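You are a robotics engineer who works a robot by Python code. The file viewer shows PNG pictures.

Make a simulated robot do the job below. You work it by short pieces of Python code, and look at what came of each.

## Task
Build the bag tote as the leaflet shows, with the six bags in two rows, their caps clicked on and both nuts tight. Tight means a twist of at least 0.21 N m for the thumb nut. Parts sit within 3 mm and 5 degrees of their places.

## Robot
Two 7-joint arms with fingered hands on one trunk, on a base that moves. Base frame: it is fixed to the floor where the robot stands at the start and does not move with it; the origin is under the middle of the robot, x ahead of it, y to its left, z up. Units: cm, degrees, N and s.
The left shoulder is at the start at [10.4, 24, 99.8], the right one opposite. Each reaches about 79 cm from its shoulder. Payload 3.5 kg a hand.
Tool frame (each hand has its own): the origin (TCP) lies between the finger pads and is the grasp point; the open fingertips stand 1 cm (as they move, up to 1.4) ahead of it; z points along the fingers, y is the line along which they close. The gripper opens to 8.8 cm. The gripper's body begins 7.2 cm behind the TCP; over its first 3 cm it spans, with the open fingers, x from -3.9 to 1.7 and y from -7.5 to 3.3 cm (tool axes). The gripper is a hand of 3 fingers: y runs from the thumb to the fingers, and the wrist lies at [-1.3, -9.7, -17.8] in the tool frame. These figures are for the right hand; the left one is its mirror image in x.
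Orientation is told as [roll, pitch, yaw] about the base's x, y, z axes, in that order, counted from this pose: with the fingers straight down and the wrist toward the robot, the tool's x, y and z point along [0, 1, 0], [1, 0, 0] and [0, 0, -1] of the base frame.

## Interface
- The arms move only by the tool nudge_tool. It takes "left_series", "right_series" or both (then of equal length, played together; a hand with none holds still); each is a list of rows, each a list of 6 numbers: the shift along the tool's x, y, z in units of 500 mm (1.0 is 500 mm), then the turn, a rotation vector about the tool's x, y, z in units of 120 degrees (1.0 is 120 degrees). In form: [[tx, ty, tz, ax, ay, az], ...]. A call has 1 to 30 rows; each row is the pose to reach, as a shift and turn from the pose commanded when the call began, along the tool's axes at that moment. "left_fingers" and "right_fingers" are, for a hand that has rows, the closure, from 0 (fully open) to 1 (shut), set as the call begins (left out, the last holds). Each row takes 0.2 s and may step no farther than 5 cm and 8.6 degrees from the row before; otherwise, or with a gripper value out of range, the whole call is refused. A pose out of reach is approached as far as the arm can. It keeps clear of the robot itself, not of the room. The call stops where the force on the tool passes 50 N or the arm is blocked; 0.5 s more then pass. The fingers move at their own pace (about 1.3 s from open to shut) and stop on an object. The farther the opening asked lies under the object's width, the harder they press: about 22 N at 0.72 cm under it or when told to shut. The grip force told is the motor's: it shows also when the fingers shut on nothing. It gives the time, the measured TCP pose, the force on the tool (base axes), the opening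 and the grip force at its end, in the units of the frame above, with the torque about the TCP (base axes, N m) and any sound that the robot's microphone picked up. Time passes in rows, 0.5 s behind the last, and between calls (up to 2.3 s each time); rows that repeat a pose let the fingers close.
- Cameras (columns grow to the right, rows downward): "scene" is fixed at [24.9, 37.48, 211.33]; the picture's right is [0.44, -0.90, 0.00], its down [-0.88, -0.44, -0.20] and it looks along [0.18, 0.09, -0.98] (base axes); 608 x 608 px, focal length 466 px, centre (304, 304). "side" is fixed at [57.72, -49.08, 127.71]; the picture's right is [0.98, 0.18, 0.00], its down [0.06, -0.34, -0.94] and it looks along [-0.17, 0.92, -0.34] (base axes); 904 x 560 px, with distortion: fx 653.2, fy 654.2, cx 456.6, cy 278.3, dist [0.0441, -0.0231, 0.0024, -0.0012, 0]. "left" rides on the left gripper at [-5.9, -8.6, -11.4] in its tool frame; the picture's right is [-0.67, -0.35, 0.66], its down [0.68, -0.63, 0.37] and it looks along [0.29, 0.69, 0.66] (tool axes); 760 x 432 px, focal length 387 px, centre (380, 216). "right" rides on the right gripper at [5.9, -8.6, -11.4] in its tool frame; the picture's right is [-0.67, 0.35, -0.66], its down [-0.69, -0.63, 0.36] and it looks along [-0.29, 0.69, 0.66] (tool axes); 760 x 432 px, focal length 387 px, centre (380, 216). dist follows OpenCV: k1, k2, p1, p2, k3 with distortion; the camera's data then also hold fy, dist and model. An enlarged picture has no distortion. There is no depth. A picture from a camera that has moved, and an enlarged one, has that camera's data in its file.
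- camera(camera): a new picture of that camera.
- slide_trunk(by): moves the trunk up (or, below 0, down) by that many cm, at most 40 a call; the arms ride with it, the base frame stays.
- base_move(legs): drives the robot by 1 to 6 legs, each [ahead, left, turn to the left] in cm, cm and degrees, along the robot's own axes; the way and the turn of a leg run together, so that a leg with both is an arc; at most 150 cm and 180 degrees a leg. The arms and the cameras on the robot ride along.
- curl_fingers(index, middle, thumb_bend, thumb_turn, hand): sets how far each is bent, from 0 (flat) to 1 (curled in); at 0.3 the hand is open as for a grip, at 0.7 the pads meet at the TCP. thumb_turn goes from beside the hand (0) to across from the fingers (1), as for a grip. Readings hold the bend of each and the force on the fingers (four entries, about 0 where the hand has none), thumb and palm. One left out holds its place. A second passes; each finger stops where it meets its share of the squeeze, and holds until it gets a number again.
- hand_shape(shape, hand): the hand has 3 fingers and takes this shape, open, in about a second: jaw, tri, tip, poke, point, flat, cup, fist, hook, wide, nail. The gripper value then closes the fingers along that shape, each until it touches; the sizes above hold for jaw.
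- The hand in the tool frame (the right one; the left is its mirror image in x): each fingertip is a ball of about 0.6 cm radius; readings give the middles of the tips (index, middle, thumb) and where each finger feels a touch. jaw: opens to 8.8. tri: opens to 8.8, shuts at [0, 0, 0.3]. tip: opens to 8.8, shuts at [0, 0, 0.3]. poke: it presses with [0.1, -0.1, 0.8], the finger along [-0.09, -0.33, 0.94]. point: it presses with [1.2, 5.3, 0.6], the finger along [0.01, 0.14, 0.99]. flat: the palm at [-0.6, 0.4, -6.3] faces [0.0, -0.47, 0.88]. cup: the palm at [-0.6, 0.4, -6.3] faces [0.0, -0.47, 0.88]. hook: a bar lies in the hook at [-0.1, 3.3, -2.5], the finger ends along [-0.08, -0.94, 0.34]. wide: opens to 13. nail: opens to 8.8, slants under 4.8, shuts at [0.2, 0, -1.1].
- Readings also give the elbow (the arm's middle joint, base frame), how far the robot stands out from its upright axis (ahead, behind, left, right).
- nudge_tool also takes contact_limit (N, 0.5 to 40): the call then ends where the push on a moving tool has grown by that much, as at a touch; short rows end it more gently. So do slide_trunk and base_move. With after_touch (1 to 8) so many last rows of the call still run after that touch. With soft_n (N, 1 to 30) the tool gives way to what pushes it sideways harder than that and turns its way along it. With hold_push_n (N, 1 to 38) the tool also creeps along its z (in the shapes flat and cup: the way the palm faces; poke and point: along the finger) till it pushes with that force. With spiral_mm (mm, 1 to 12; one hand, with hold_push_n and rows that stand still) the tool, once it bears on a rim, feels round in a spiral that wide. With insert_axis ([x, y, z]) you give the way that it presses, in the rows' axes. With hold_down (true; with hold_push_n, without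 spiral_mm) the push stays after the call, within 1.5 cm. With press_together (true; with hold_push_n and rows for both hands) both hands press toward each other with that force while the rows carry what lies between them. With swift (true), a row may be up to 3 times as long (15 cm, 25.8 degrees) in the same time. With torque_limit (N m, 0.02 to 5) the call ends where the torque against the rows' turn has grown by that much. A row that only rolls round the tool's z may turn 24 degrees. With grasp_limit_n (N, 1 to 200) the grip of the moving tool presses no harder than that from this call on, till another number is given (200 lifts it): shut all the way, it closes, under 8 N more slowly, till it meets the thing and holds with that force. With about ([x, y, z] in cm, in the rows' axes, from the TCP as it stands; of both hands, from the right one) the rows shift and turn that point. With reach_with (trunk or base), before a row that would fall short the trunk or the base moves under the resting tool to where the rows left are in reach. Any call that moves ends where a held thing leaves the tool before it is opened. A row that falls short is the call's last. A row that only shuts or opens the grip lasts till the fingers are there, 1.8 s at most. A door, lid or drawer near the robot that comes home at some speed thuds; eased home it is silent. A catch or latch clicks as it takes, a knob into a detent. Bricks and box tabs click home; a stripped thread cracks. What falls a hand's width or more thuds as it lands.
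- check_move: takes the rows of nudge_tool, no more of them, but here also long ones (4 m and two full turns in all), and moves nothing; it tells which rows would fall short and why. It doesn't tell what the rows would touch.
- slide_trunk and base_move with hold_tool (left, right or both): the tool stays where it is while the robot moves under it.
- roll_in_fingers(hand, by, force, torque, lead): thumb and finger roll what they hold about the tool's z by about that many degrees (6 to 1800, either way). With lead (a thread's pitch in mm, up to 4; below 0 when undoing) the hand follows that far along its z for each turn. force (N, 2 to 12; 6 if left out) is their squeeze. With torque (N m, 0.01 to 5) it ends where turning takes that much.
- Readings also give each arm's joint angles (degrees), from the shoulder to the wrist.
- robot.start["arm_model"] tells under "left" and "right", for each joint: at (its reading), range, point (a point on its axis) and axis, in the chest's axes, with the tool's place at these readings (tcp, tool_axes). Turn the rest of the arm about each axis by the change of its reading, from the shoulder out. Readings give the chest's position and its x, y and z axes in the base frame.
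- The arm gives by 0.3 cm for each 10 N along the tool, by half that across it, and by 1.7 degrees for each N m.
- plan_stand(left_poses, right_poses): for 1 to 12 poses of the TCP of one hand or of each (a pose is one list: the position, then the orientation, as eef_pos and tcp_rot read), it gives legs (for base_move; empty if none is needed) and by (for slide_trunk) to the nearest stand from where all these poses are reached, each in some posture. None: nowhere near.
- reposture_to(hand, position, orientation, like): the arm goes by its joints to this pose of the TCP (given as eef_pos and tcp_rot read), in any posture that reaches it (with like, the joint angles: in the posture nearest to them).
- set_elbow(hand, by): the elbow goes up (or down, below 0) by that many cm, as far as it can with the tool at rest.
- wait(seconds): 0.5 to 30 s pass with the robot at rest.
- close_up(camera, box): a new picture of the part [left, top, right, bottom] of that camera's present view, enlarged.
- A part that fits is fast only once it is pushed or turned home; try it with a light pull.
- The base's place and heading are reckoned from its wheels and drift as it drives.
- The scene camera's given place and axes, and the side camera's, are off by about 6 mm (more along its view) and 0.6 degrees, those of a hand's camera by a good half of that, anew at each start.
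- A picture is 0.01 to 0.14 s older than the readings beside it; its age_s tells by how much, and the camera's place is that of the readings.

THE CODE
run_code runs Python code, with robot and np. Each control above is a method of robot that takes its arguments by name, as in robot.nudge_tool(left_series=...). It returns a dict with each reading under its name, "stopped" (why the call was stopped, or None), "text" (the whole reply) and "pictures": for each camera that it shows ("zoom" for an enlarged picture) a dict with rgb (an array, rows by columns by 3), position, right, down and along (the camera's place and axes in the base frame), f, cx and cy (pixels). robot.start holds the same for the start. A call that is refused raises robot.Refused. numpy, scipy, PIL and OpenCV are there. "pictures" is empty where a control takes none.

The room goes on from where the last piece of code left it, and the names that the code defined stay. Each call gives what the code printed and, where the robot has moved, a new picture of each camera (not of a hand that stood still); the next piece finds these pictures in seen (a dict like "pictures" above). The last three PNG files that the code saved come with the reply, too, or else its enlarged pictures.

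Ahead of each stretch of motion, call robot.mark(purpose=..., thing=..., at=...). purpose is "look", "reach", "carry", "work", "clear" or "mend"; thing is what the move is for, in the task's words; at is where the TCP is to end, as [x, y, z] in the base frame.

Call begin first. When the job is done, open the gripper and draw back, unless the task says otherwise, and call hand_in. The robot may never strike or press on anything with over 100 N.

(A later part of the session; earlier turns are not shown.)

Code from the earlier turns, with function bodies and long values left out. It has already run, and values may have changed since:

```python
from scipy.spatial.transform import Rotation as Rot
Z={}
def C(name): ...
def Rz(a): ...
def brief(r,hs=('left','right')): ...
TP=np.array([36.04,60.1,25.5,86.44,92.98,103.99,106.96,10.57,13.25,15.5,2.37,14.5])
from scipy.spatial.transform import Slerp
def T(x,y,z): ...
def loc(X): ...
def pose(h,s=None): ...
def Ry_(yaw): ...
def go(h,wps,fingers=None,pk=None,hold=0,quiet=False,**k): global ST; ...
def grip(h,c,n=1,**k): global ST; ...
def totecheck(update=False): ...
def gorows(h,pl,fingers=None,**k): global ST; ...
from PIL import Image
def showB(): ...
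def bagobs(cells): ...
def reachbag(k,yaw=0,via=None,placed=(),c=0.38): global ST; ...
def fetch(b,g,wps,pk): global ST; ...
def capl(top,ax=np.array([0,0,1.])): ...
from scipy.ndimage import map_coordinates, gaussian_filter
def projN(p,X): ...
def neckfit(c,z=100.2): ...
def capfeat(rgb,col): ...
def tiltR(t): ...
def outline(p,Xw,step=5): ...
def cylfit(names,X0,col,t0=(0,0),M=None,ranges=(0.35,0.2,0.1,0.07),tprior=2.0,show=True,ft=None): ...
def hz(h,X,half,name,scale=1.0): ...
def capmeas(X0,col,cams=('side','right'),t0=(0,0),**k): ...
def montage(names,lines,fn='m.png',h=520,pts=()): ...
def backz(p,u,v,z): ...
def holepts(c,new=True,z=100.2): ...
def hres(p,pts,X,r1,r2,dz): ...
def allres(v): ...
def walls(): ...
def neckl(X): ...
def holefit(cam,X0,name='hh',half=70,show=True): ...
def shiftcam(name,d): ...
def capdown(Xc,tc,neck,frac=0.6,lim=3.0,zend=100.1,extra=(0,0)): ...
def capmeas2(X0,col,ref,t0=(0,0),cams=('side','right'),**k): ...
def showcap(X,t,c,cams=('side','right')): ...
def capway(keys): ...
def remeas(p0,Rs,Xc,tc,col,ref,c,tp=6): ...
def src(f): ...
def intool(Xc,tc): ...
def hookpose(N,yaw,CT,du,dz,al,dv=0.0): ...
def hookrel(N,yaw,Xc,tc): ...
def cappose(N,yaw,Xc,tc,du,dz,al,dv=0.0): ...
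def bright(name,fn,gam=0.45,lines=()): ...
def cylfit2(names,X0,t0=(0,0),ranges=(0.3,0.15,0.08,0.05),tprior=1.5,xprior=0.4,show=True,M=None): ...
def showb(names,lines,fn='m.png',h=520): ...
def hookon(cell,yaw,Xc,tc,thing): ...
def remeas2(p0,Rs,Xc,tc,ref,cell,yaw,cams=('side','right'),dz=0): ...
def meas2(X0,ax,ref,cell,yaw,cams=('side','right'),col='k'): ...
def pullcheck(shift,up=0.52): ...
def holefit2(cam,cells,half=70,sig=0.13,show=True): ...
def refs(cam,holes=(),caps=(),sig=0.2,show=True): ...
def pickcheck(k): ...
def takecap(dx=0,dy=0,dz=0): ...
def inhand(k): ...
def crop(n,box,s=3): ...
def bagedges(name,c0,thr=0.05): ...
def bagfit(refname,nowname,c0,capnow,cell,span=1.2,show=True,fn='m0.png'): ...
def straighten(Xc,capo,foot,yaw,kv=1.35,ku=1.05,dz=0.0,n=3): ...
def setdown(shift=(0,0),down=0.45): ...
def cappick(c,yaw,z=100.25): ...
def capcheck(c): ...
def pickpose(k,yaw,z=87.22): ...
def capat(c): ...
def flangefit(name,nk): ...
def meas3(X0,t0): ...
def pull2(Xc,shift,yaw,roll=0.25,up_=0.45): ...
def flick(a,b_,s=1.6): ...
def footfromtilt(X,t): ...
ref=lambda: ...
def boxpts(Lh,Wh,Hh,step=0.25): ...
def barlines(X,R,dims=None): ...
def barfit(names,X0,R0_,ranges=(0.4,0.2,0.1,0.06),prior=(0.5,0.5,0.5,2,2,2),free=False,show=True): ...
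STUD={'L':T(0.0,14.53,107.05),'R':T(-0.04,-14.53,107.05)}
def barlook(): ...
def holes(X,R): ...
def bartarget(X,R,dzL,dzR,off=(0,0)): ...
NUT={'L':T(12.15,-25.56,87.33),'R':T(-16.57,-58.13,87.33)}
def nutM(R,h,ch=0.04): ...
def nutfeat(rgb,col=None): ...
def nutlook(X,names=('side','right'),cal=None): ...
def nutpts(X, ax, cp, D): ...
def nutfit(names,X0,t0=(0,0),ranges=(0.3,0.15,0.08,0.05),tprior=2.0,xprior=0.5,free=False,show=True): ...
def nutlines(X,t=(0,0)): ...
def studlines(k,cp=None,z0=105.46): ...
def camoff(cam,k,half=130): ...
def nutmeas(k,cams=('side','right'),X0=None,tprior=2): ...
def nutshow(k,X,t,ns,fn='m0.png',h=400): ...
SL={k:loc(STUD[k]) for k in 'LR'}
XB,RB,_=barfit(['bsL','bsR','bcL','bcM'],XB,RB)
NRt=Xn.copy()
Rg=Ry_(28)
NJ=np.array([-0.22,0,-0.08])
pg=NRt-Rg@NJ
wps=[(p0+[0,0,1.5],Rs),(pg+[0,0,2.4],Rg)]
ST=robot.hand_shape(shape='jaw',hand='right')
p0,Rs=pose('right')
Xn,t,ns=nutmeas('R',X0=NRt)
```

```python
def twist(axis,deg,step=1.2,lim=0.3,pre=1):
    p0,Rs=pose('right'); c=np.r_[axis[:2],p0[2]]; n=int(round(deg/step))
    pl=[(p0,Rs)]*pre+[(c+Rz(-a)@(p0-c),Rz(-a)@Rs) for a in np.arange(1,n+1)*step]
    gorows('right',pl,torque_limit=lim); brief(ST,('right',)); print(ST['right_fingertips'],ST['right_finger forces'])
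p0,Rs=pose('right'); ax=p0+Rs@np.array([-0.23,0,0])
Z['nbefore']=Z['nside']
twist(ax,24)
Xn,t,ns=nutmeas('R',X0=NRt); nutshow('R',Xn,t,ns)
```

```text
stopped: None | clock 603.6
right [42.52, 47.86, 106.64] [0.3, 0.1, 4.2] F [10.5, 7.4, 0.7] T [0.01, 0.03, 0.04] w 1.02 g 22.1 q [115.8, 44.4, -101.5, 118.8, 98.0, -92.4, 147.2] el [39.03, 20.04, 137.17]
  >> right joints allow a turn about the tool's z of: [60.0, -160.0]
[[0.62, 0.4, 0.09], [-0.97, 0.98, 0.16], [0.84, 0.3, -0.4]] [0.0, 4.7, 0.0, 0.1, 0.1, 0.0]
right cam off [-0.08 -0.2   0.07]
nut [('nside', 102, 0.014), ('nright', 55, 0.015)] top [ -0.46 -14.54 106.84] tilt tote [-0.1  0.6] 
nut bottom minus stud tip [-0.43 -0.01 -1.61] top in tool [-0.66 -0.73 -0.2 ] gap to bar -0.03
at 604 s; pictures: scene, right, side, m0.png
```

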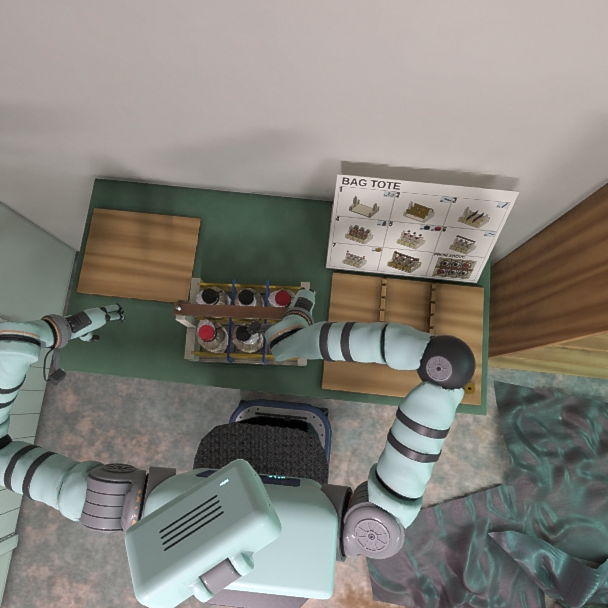

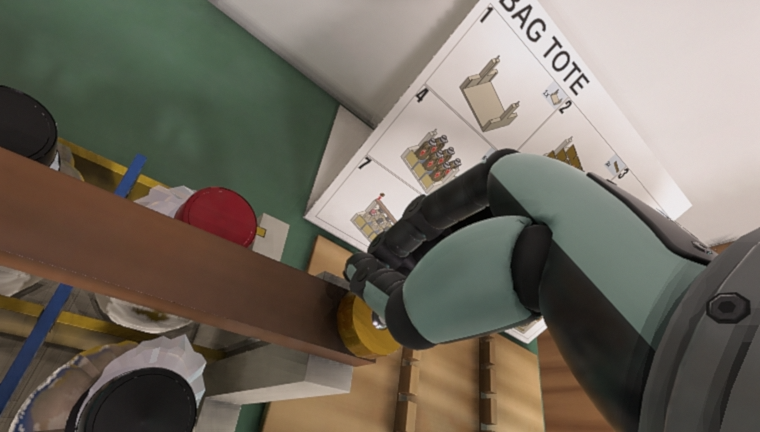

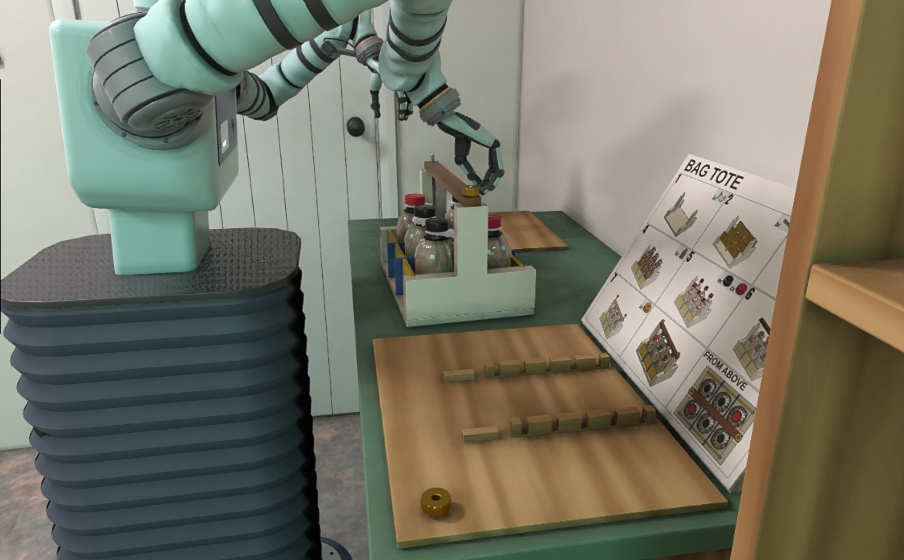

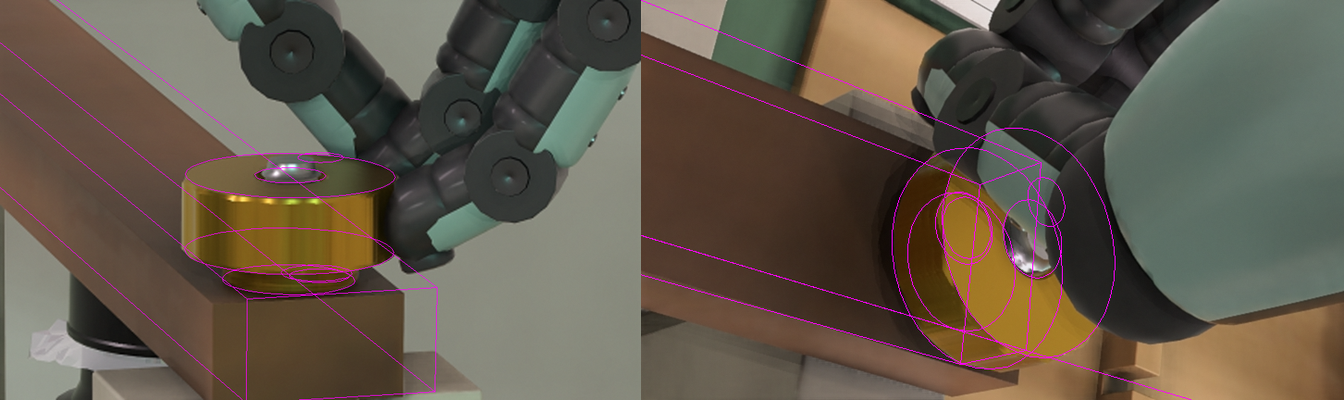

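```python
p0,Rs=pose('right')
robot.mark(purpose='mend',thing='thumb nut',at=[float(v) for v in (p0+[0.6,0.5,2.3]).round(1)])
e=Rs@np.array([0.55,0.83,0])
gorows('right',[(p0+e*0.35,Rs),(p0+e*0.7,Rs),(p0+e*0.9+[0,0,.3],Rs),(p0+e*0.9+[0,0,1.0],Rs),(p0+e*0.8+[0,0,1.8],Rs),(p0+e*0.6+[0,0,2.3],Rs)],fingers=0.93); brief(ST,('right',)); print(ST['right_fingertips'],ST['right_finger forces'])
totecheck()
```

```text
stopped: stopped in row 6 (right hand): the held thing left the tool; the commanded pose is now the measured one | clock 605.4
right [42.73, 48.21, 108.46] [0.2, 0.3, 4.1] F [-0.1, 0.4, -0.5] T [0.03, -0.03, 0.03] w 0.71 g 0.2 q [117.4, 44.7, -100.3, 116.8, 101.1, -92.6, 144.3] el [38.6, 20.06, 137.98]
  >> right joints allow a turn about the tool's z of: [60.0, -160.0] | stopped in row 6 (right hand): the held thing left the tool; the commanded pose is now the measured one
[[0.5, 0.96, 0.34], [-0.86, 0.87, 0.28], [0.0, -0.96, 0.19]] [0.1, 0.0, 0.0, 0.1, 0.1, 0.0]
tote [35.77 60.21 24.81] 75 med 0.016 shift in tote axes [-0.22 -0.13] -1.055
at 605 s; pictures: scene, right, side, 2074_zoom.png, 2075_zoom.png
```

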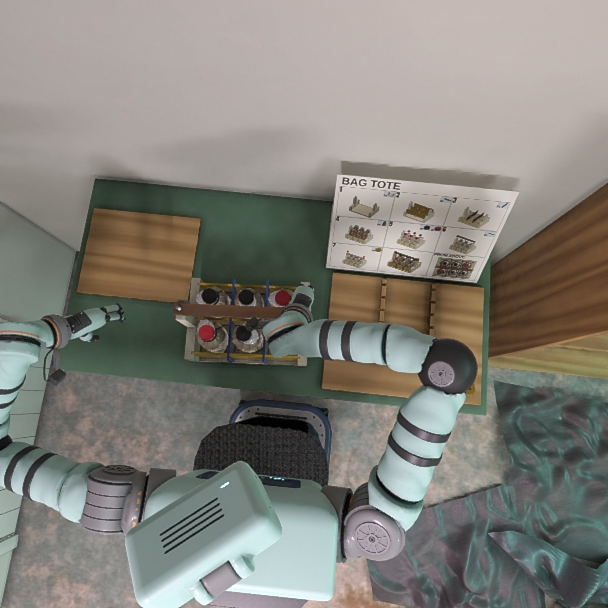

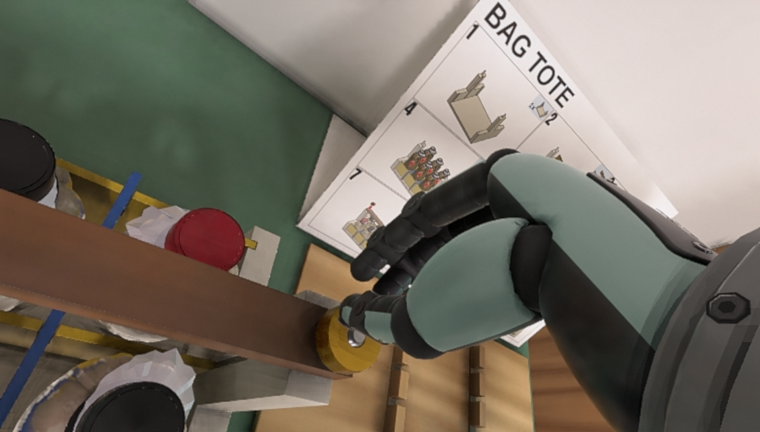

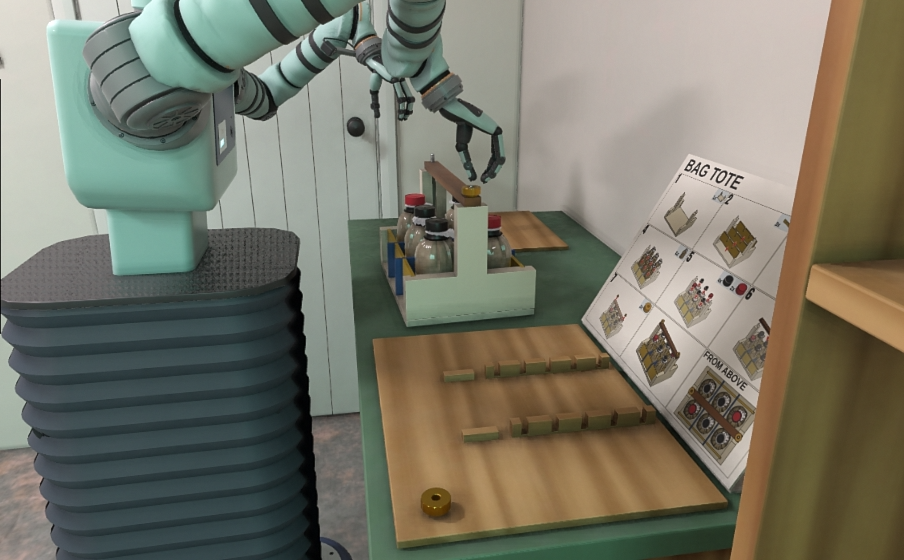

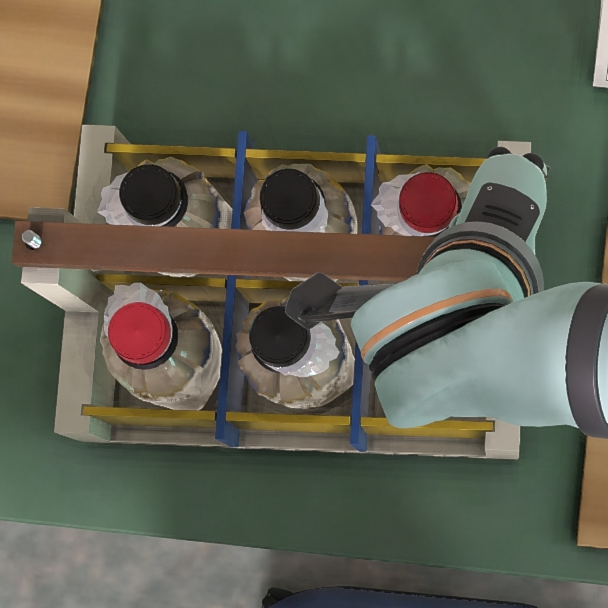

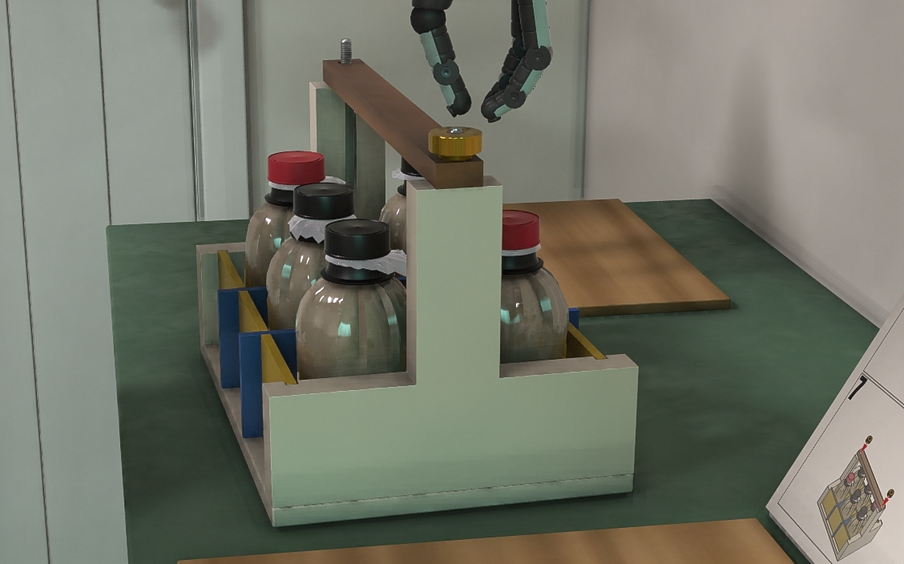

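```python
def refresh():
    global XB,RB
    old=TP[:3].copy(); lb=loc(XB); totecheck(update=True)
    for k in 'LR': STUD[k]=T(*SL[k])
    XB=T(*lb); RB=Rz(TP[2]-old[2])@RB
    hz('side',STUD['L'],42,'bsL'); hz('side',STUD['R']-[0,0,2],42,'bsR'); hz('scene',STUD['L'],26,'bcL'); hz('scene',T(0,0,105),30,'bcM')
    XB,RB,_=barfit(['bsL','bsR','bcL','bcM'],XB,RB)
refresh()
Xn,t,ns=nutmeas('R',X0=np.r_[STUD['R'][:2],106.87]); nutshow('R',Xn,t,ns)
NRt=Xn.copy(); NRt[:2]=(Xn[:2]+STUD['R'][:2])/2
```

```text
tote [35.77 60.21 24.81] 75 med 0.017 shift in tote axes [-0.22 -0.13] -1.057
bar [('bsL', 182, 0.006), ('bsR', 244, 0.003), ('bcL', 127, 0.006), ('bcM', 106, 0.005)] mid [ -0.06   0.07 104.77] rot [-0.04  0.27  0.01] 
right cam off [ 0.1  -0.07 -0.05]
nut [('nside', 117, 0.007), ('nright', 78, 0.017)] top [ -0.04 -14.56 106.88] tilt tote [ 0.3 -0.1] 
nut bottom minus stud tip [ 0.   -0.02 -1.57] top in tool [-1.17 -0.97  1.58] gap to bar 0.01
at 605 s; pictures: m0.png
```

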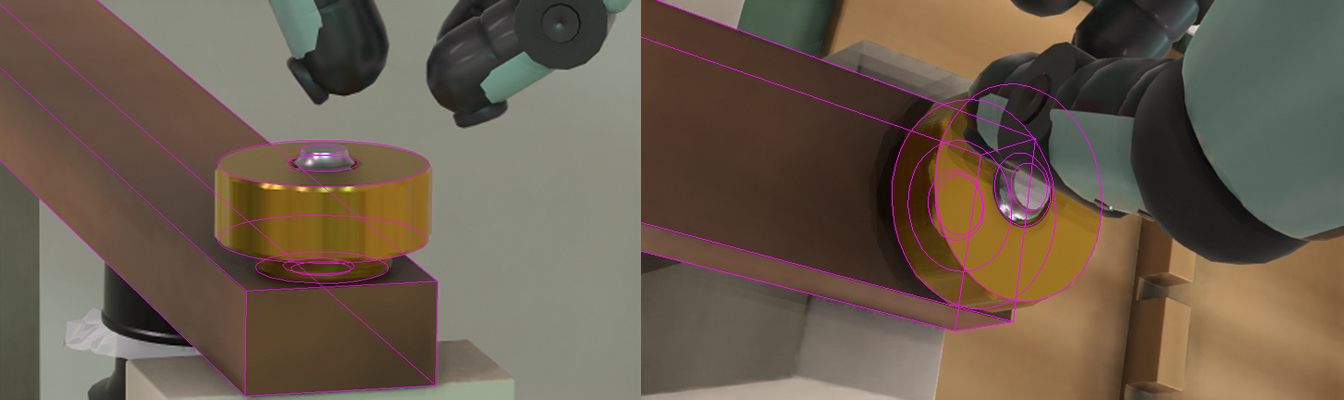

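```python
p0,Rs=pose('right'); Rg=Ry_(38); NJ=np.array([-0.1,0,-0.3]); pg=NRt-Rg@NJ
robot.mark(purpose='mend',thing='thumb nut',at=[float(v) for v in pg.round(1)])
sl=Slerp([0,1],Rot.from_matrix([Rs,Rg])); top=pg+[0,0,2.0]
pl=[(p0+(top-p0)*s,sl(s).as_matrix()) for s in (0.1,0.28,0.5,0.72,0.9)]+[(pg+[0,0,z],Rg) for z in (1.75,1.25,0.75,0.35,0.1)]
gorows('right',pl,fingers=0.55,contact_limit=5); brief(ST,('right',)); print(ST['right_fingertips'])
Xn,t,ns=nutmeas('R',X0=NRt); nutshow('R',Xn,t,ns)
```

```text
stopped: None | clock 607.8
right [41.75, 47.0, 106.58] [-0.2, -0.1, 37.9] F [0.1, -0.2, 0.2] T [-0.02, 0.0, 0.01] w 3.92 g 0.0 q [104.4, 56.5, -92.3, 125.2, 81.8, -75.2, 106.8] el [40.58, 13.36, 133.15]
  >> right joints allow a turn about the tool's z of: [100.0, -130.0]
[[0.56, 2.6, 0.34], [-0.93, 2.52, 0.31], [0.0, -2.63, 0.24]]
right cam off [-0.02 -0.12 -0.06]
nut [('nside', 115, 0.011), ('nright', 104, 0.013)] top [ -0.01 -14.46 106.86] tilt tote [ 0.2 -0.5] 
nut bottom minus stud tip [ 0.05  0.08 -1.59] top in tool [ 0.02  0.11 -0.28] gap to bar -0.01
at 608 s; pictures: scene, right, side, m0.png
```

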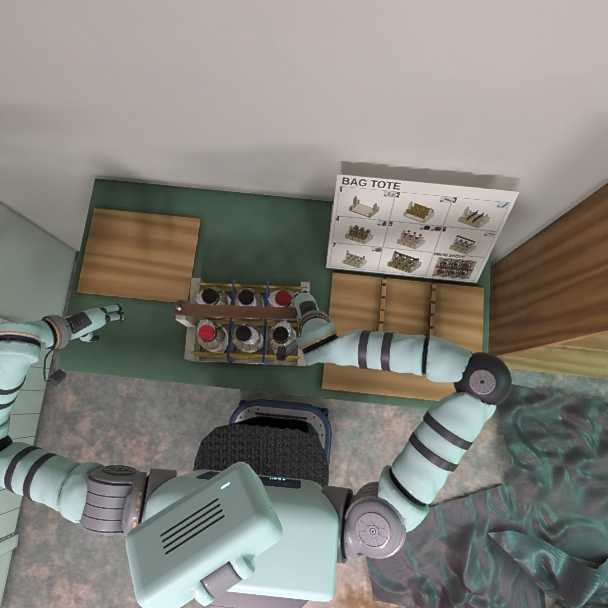

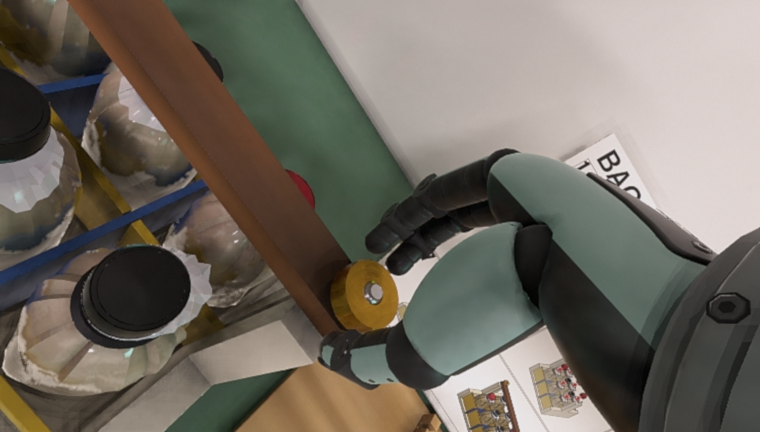

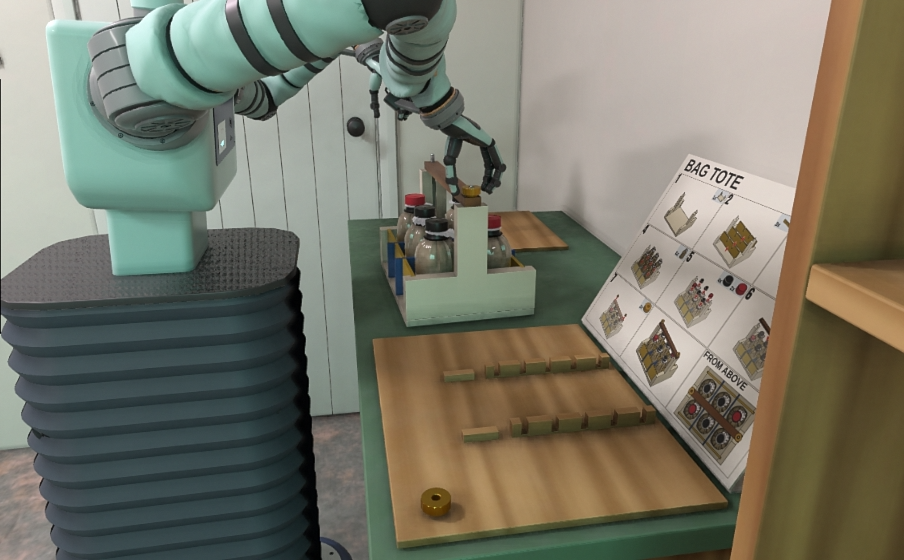

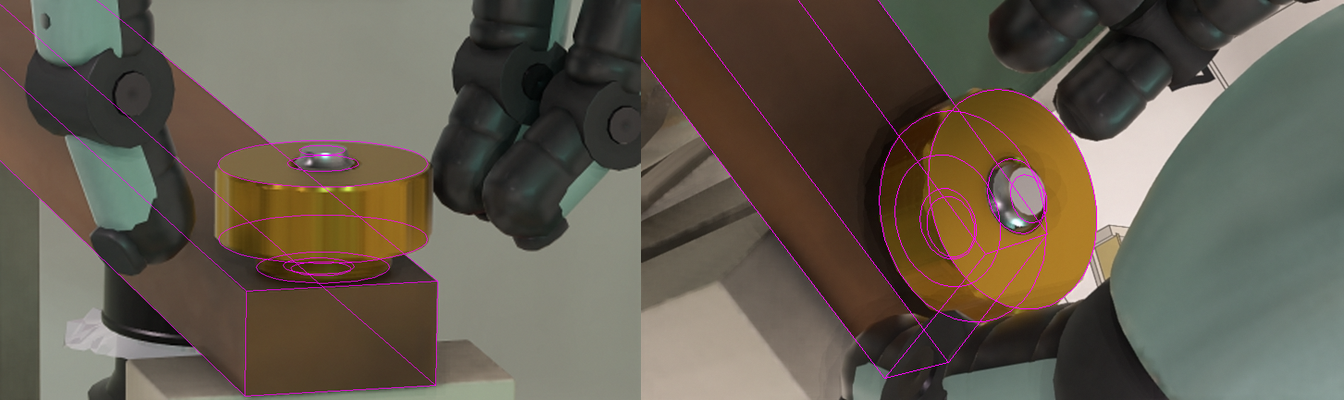

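```python
robot.mark(purpose='work',thing='thumb nut',at=[float(v) for v in pg.round(1)])
grip('right',0.8,n=4,grasp_limit_n=16); print(ST['right_bend'],ST.get('right_mean force'))
Xn,t,ns=nutmeas('R',X0=NRt); nutshow('R',Xn,t,ns); Z['k0']=Z['nside']; Z['kh0']=Z['nright']
```

```text
stopped: None | clock 609.3
right [41.72, 46.98, 106.57] [-0.2, -0.1, 37.9] F [-1.1, -1.4, -0.5] T [-0.01, 0.03, 0.02] w 2.19 g 15.3 q [104.4, 56.5, -92.3, 125.2, 81.8, -75.2, 106.8] el [40.58, 13.36, 133.15]
  >> right joints allow a turn about the tool's z of: [100.0, -130.0]
tips [[0.5, 1.64, 0.28], [-1.0, 1.45, 0.26], [-0.1, -1.83, 0.22]] ff [8.8, 3.2, 0.0, 0.0, 13.2, 0.0]
[0.62, 0.62, 0.6, 1.0] [-0.62, -0.62, 0.02]
right cam off [-0.02 -0.13 -0.05]
nut [('nside', 91, 0.012), ('nright', 72, 0.016)] top [  0.   -14.44 106.84] tilt tote [-0.1 -0.4] 
nut bottom minus stud tip [ 0.05  0.09 -1.61] top in tool [ 0.03  0.16 -0.27] gap to bar -0.03
at 609 s; pictures: scene, right, side, m0.png
```

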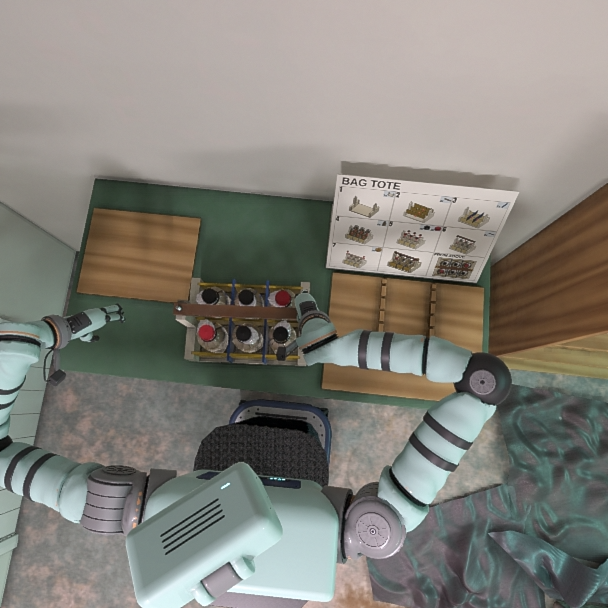

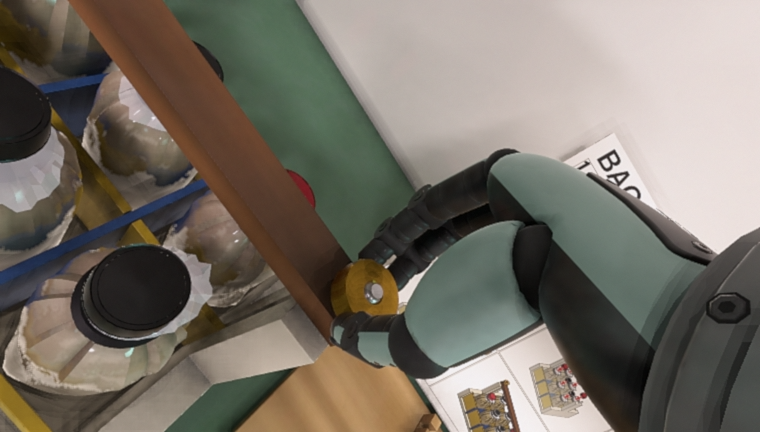

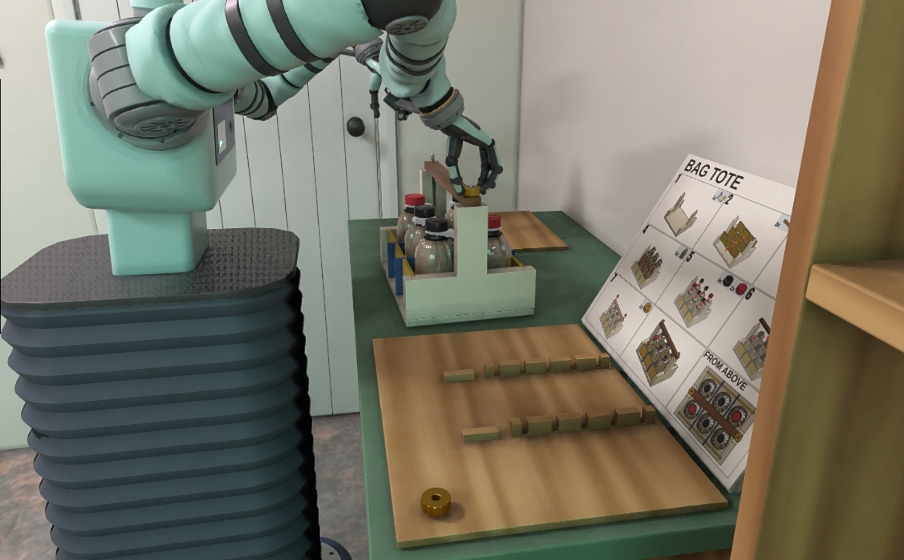

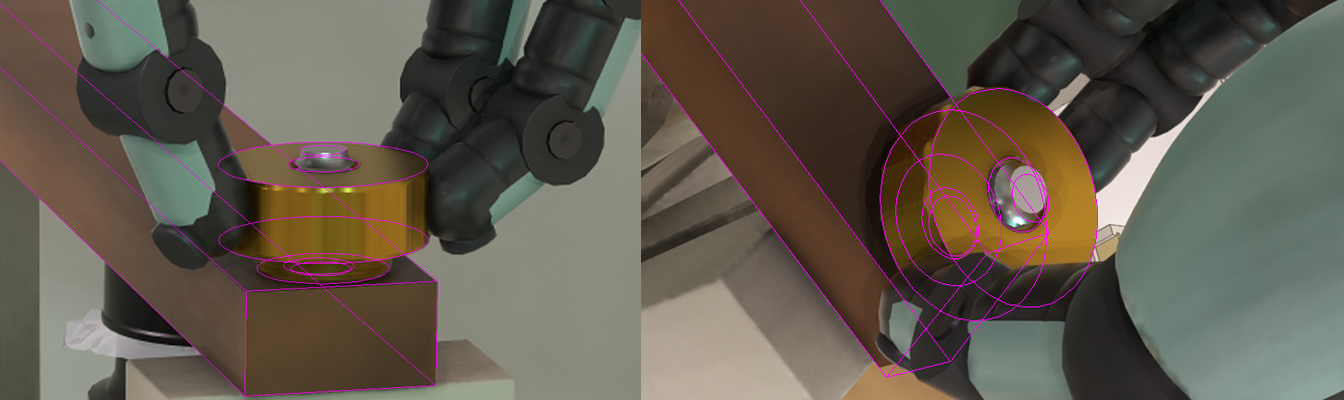

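```python
p0,Rs=pose('right'); ax=p0+Rs@np.array([-0.03,-0.03,0])
twist(ax,8,step=1.6,pre=0)
def unwrap(n,X,dz=(0.1,0.9),N=40):
    p=C(n); v=p['position']-X; a0=np.arctan2(v[1],v[0]); aa=a0+np.radians(np.linspace(-70,70,560)); out=[]
    for z in np.linspace(-0.12,0.95,N*2):
        r=1.39 if z>0 else 1.39+z*3
        P_=X+np.c_[r*np.cos(aa),r*np.sin(aa),0*aa-max(z,0)]; u,v_=projN(p,P_)
        out.append(np.stack([map_coordinates(p['rgb'][...,c].astype(float),[v_,u],order=1) for c in range(3)],1))
    return np.clip(np.array(out)*1.5,0,255).astype(np.uint8)
Xn,t,ns=nutmeas('R',X0=NRt); nutshow('R',Xn,t,ns); Z['k1']=Z['nside']; Z['kh1']=Z['nright']
Image.fromarray(np.vstack([unwrap(n,NRt) for n in ('k0','k1')])).resize((1120,320)).save('m1.png')
```

```text
stopped: None | clock 610.7
right [41.7, 47.0, 106.57] [0.1, -0.2, 30.2] F [-1.9, -0.7, 0.8] T [0.01, 0.01, 0.12] w 2.15 g 12.6 q [106.5, 54.3, -93.9, 125.1, 83.9, -80.6, 117.7] el [40.27, 14.69, 133.55]
  >> right joints allow a turn about the tool's z of: [90.0, -140.0]
[[0.5, 1.64, 0.28], [-0.9, 1.59, 0.35], [-0.24, -1.79, 0.18]] [7.5, 3.3, 0.0, 0.0, 12.4, 0.1]
right cam off [-0.02 -0.07 -0.04]
nut [('nside', 91, 0.013), ('nright', 70, 0.02)] top [  0.02 -14.39 106.83] tilt tote [-0.2 -0.1] 
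nut bottom minus stud tip [ 0.06  0.14 -1.62] top in tool [ 0.07  0.18 -0.26] gap to bar -0.04
at 611 s; pictures: scene, right, side, m0.png, m1.png
```

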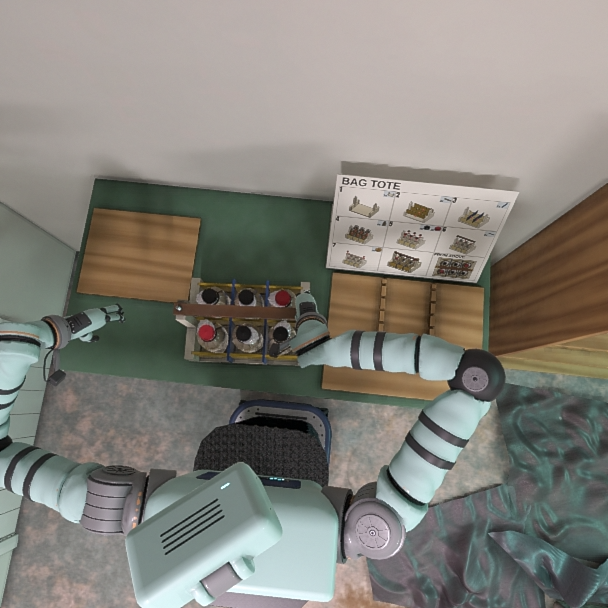

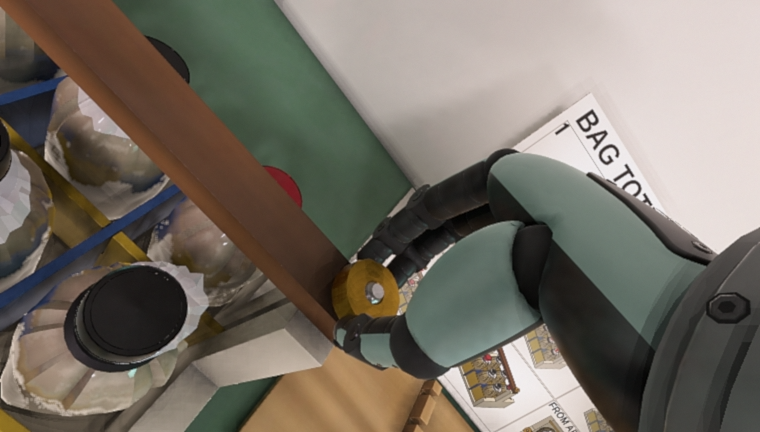

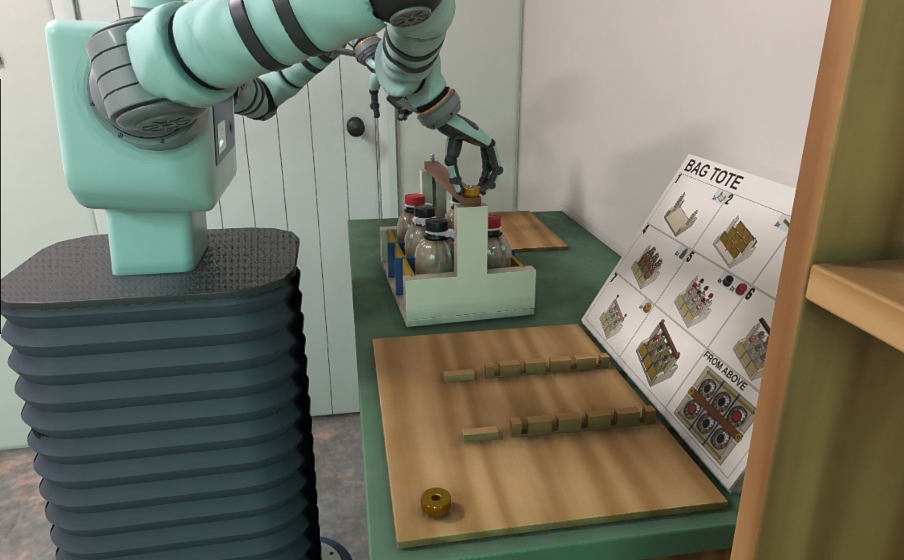

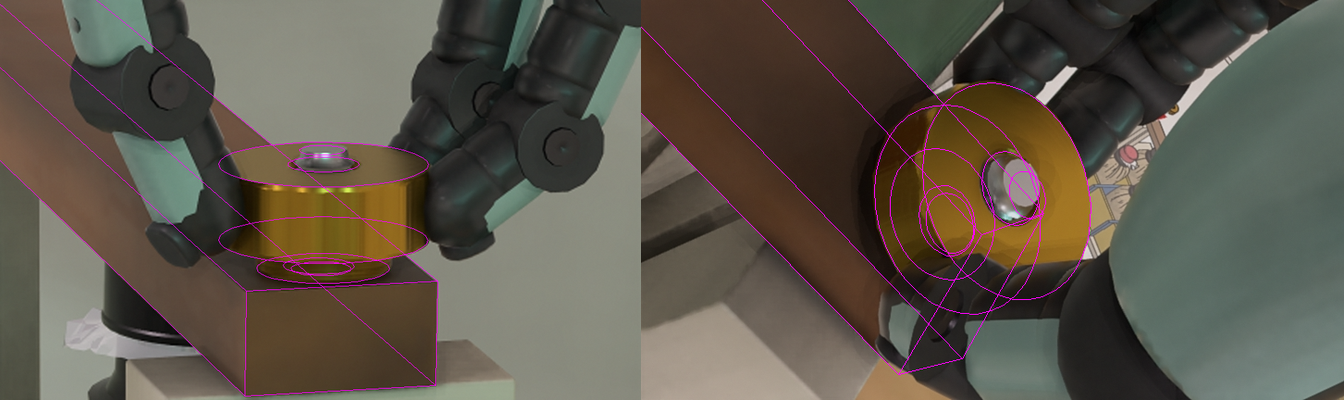

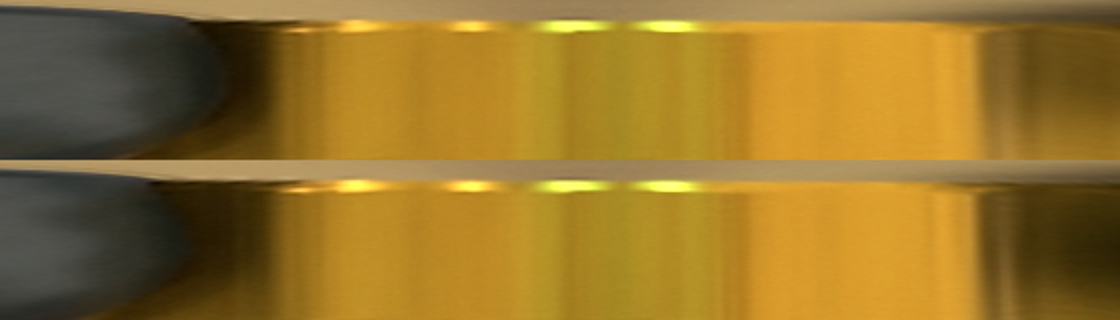

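```python
twist(ax,8,step=1.6,pre=0); print(ST['right_bend'])
Xn,t,ns=nutmeas('R',X0=NRt); nutshow('R',Xn,t,ns); Z['k2']=Z['nside']; Z['kh2']=Z['nright']
Image.fromarray(np.vstack([unwrap(n,NRt) for n in ('k1','k2')])).resize((1120,320)).save('m1.png')
```

```text
stopped: None | clock 612.0
right [41.75, 47.02, 106.58] [0.0, -0.1, 22.5] F [-1.0, -0.3, 0.9] T [-0.03, 0.01, 0.21] w 2.13 g 11.0 q [109.0, 51.7, -95.7, 124.3, 87.6, -85.7, 127.5] el [40.49, 16.07, 134.2]
  >> right joints allow a turn about the tool's z of: [80.0, -150.0]
[[0.5, 1.64, 0.28], [-0.9, 1.59, 0.35], [-0.16, -1.7, 0.21]] [7.8, 2.4, 0.0, 0.0, 11.9, 0.0]
[0.61, 0.61, 0.6, 1.0]
right cam off [ 0.   -0.06 -0.04]
nut [('nside', 95, 0.012), ('nright', 79, 0.015)] top [ -0.   -14.52 106.86] tilt tote [-0.2 -0.1] 
nut bottom minus stud tip [ 0.04  0.   -1.59] top in tool [-0.04  0.11 -0.28] gap to bar -0.01
at 612 s; pictures: scene, right, side, m0.png, m1.png
```

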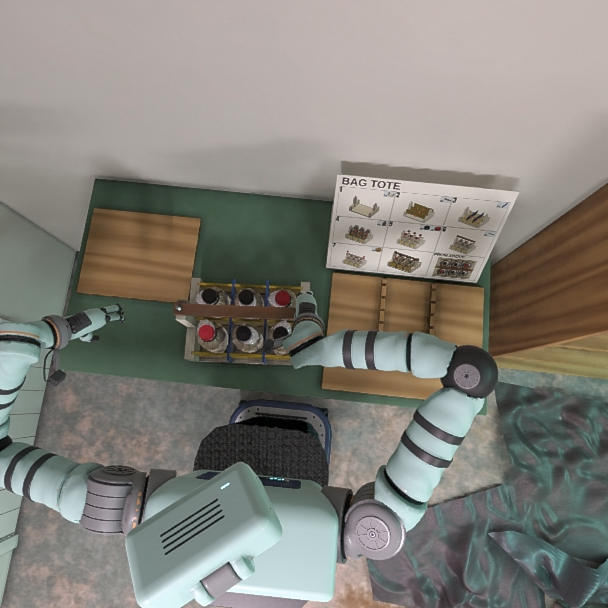

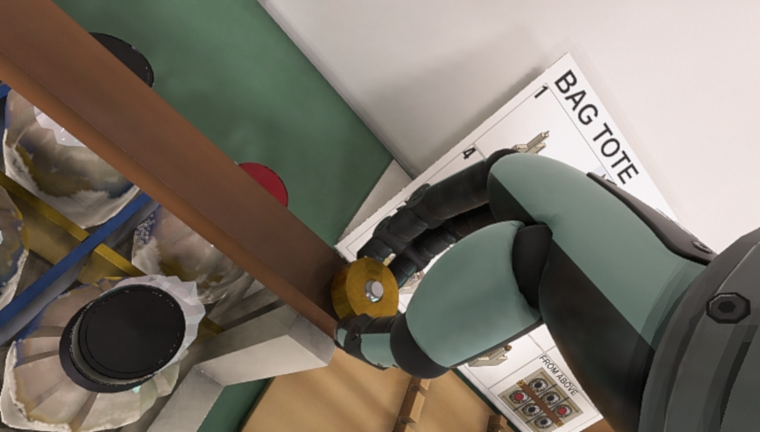

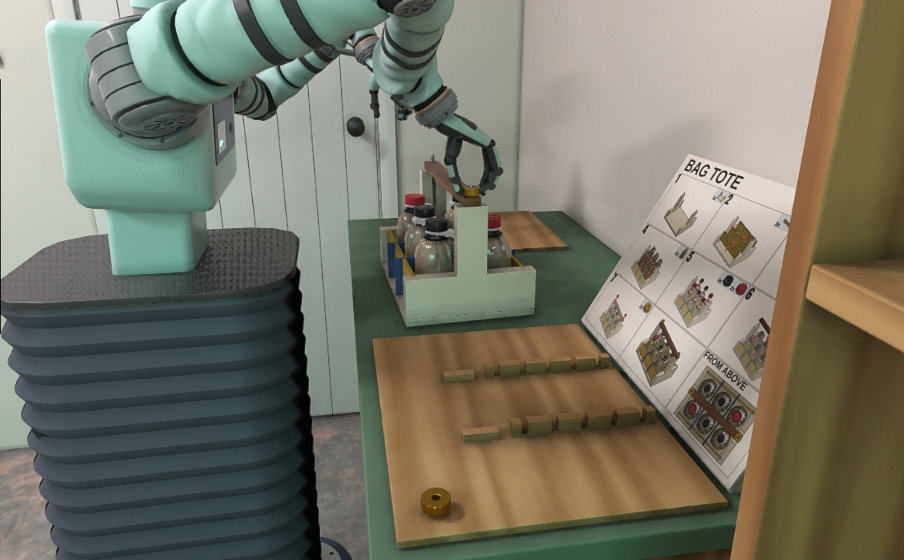

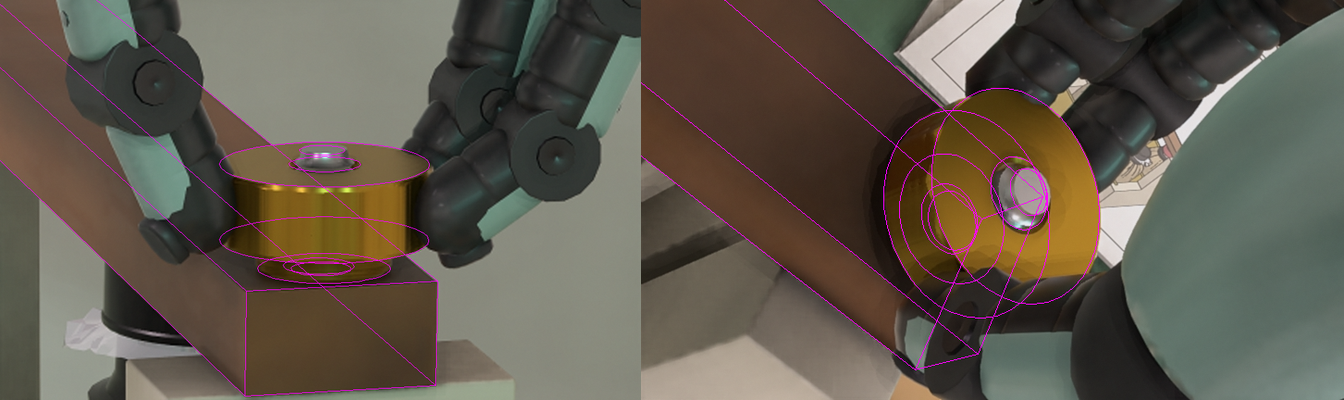

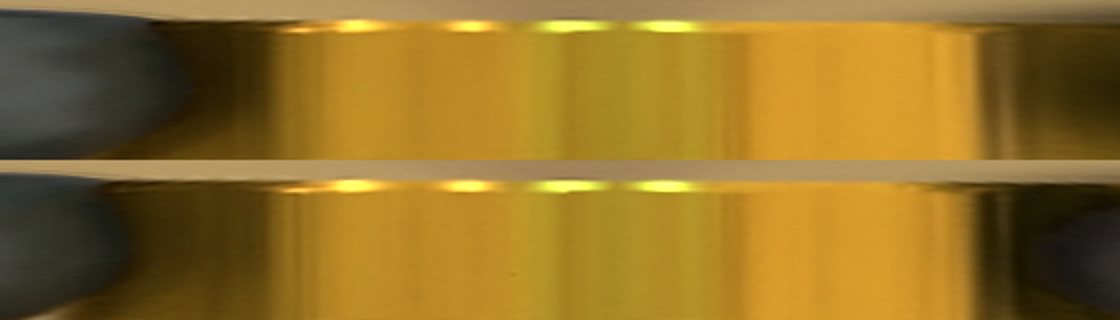

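```python
def twist(axis,deg,step=1.2,lim=0.3,pre=1,**k):
    p0,Rs=pose('right'); c=np.r_[axis[:2],p0[2]]; n=int(round(deg/step))
    pl=[(p0,Rs)]*pre+[(c+Rz(-a)@(p0-c),Rz(-a)@Rs) for a in np.arange(1,n+1)*step]
    gorows('right',pl,torque_limit=lim,**k); brief(ST,('right',)); print(ST['right_fingertips'],ST['right_finger forces'])
twist(ax,7,step=1.4,pre=2,lim=0.15,fingers=0.84,grasp_limit_n=19); print(ST['right_bend'])
Xn,t,ns=nutmeas('R',X0=NRt); nutshow('R',Xn,t,ns); Z['k3']=Z['nside']; Z['kh3']=Z['nright']
Image.fromarray(np.vstack([unwrap(n,NRt) for n in ('k2','k3')])).resize((1120,320)).save('m1.png')
```

```text
stopped: None | clock 614.3
right [41.8, 47.23, 106.5] [-0.1, -0.2, 15.4] F [-2.0, 5.2, 0.7] T [0.06, 0.0, 0.2] w 2.06 g 18.6 q [111.3, 49.0, -97.6, 123.1, 91.2, -89.7, 136.5] el [40.1, 17.82, 135.03]
  >> right joints allow a turn about the tool's z of: [80.0, -150.0]
[[0.49, 1.57, 0.28], [-0.9, 1.59, 0.35], [0.55, -1.5, 0.3]] [13.0, 6.1, 0.0, 0.1, 15.8, 0.0]
[0.63, 0.61, 0.59, 0.99]
right cam off [ 0.09 -0.04  0.06]
nut [('nside', 95, 0.012), ('nright', 64, 0.023)] top [ -0.   -14.49 106.85] tilt tote [-0.1 -0.2] 
nut bottom minus stud tip [ 0.04  0.04 -1.6 ] top in tool [-0.18 -0.   -0.35] gap to bar -0.02
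at 614 s; pictures: scene, right, side, m0.png, m1.png
```

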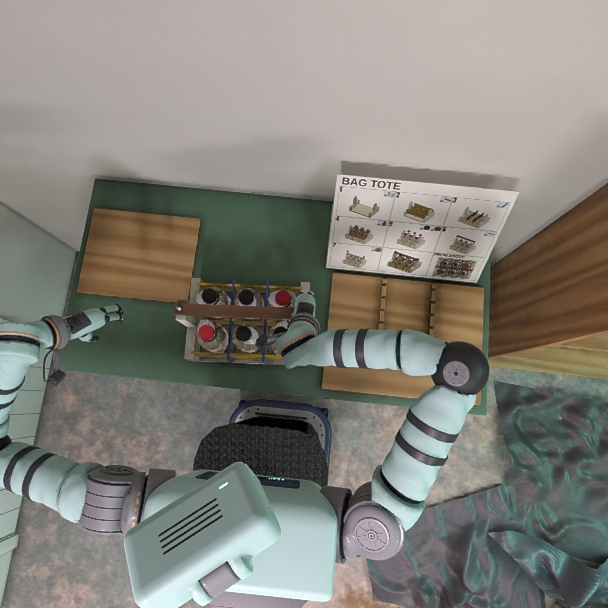

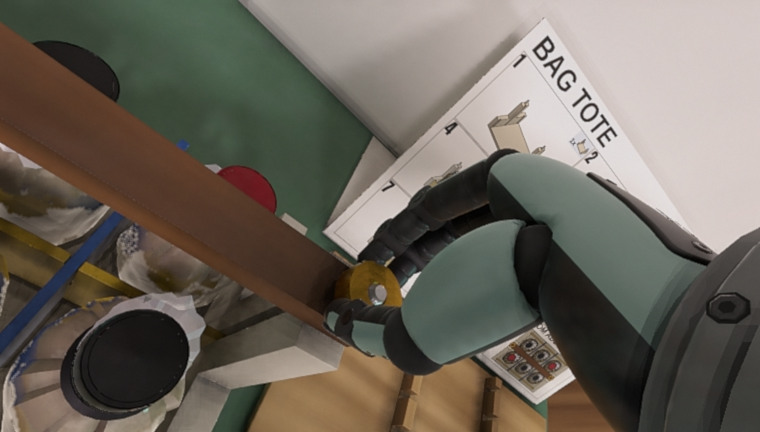

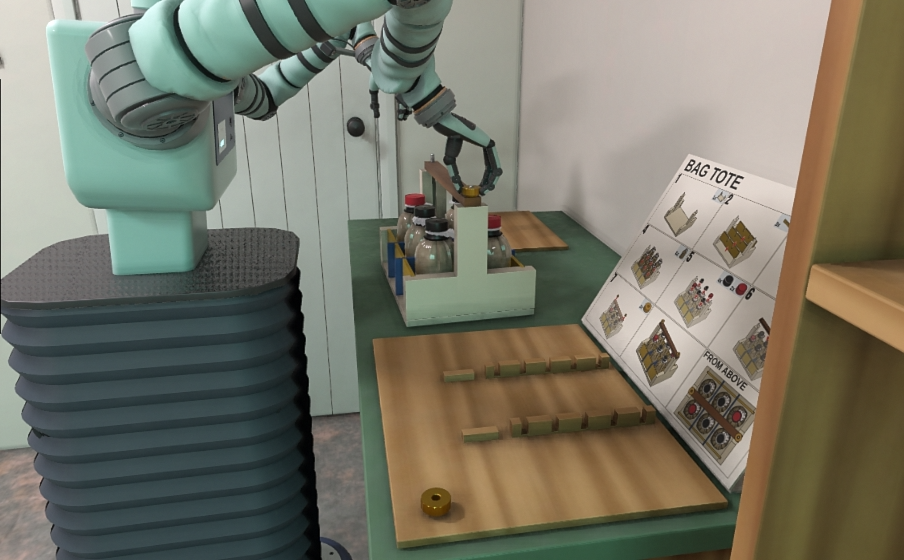

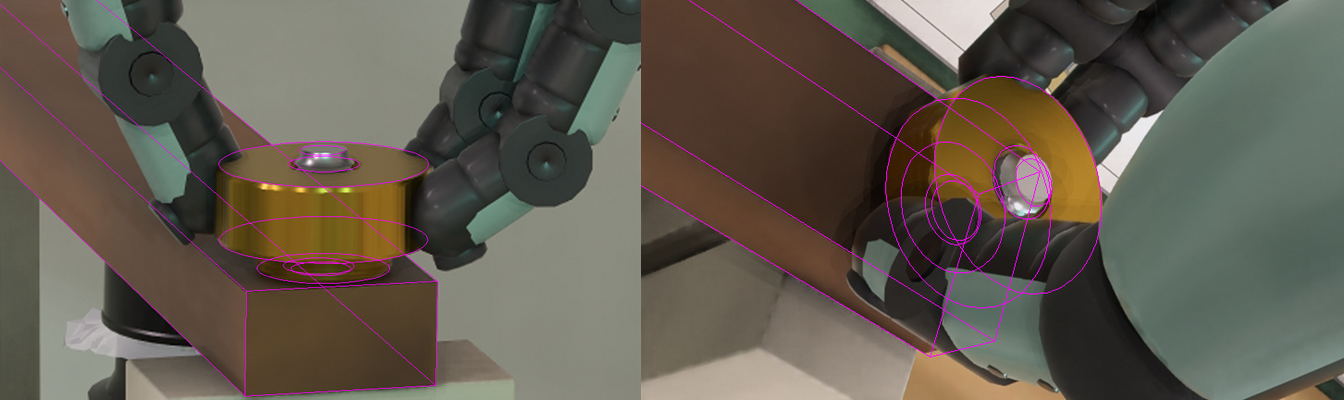

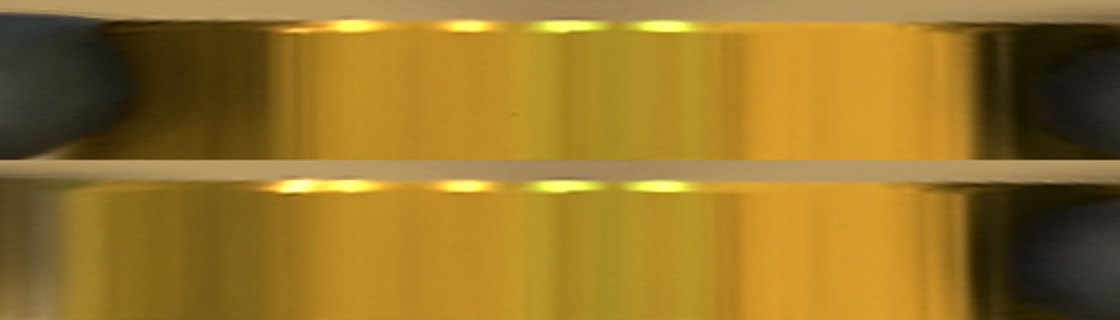

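```python
r=robot.camera(camera='side'); print([k for k in r if k!='pictures']); print(r['text'][:600])
for i in range(4):
    r=robot.camera(camera='side'); print(r.get('right_ft_torque'),r.get('right_ft_force'),r.get('clock'))
```

```text
['stopped', 'text', 'taken']
taken
None None None
None None None
None None None
None None None
at 614 s; pictures: none, as the robot has not moved
```

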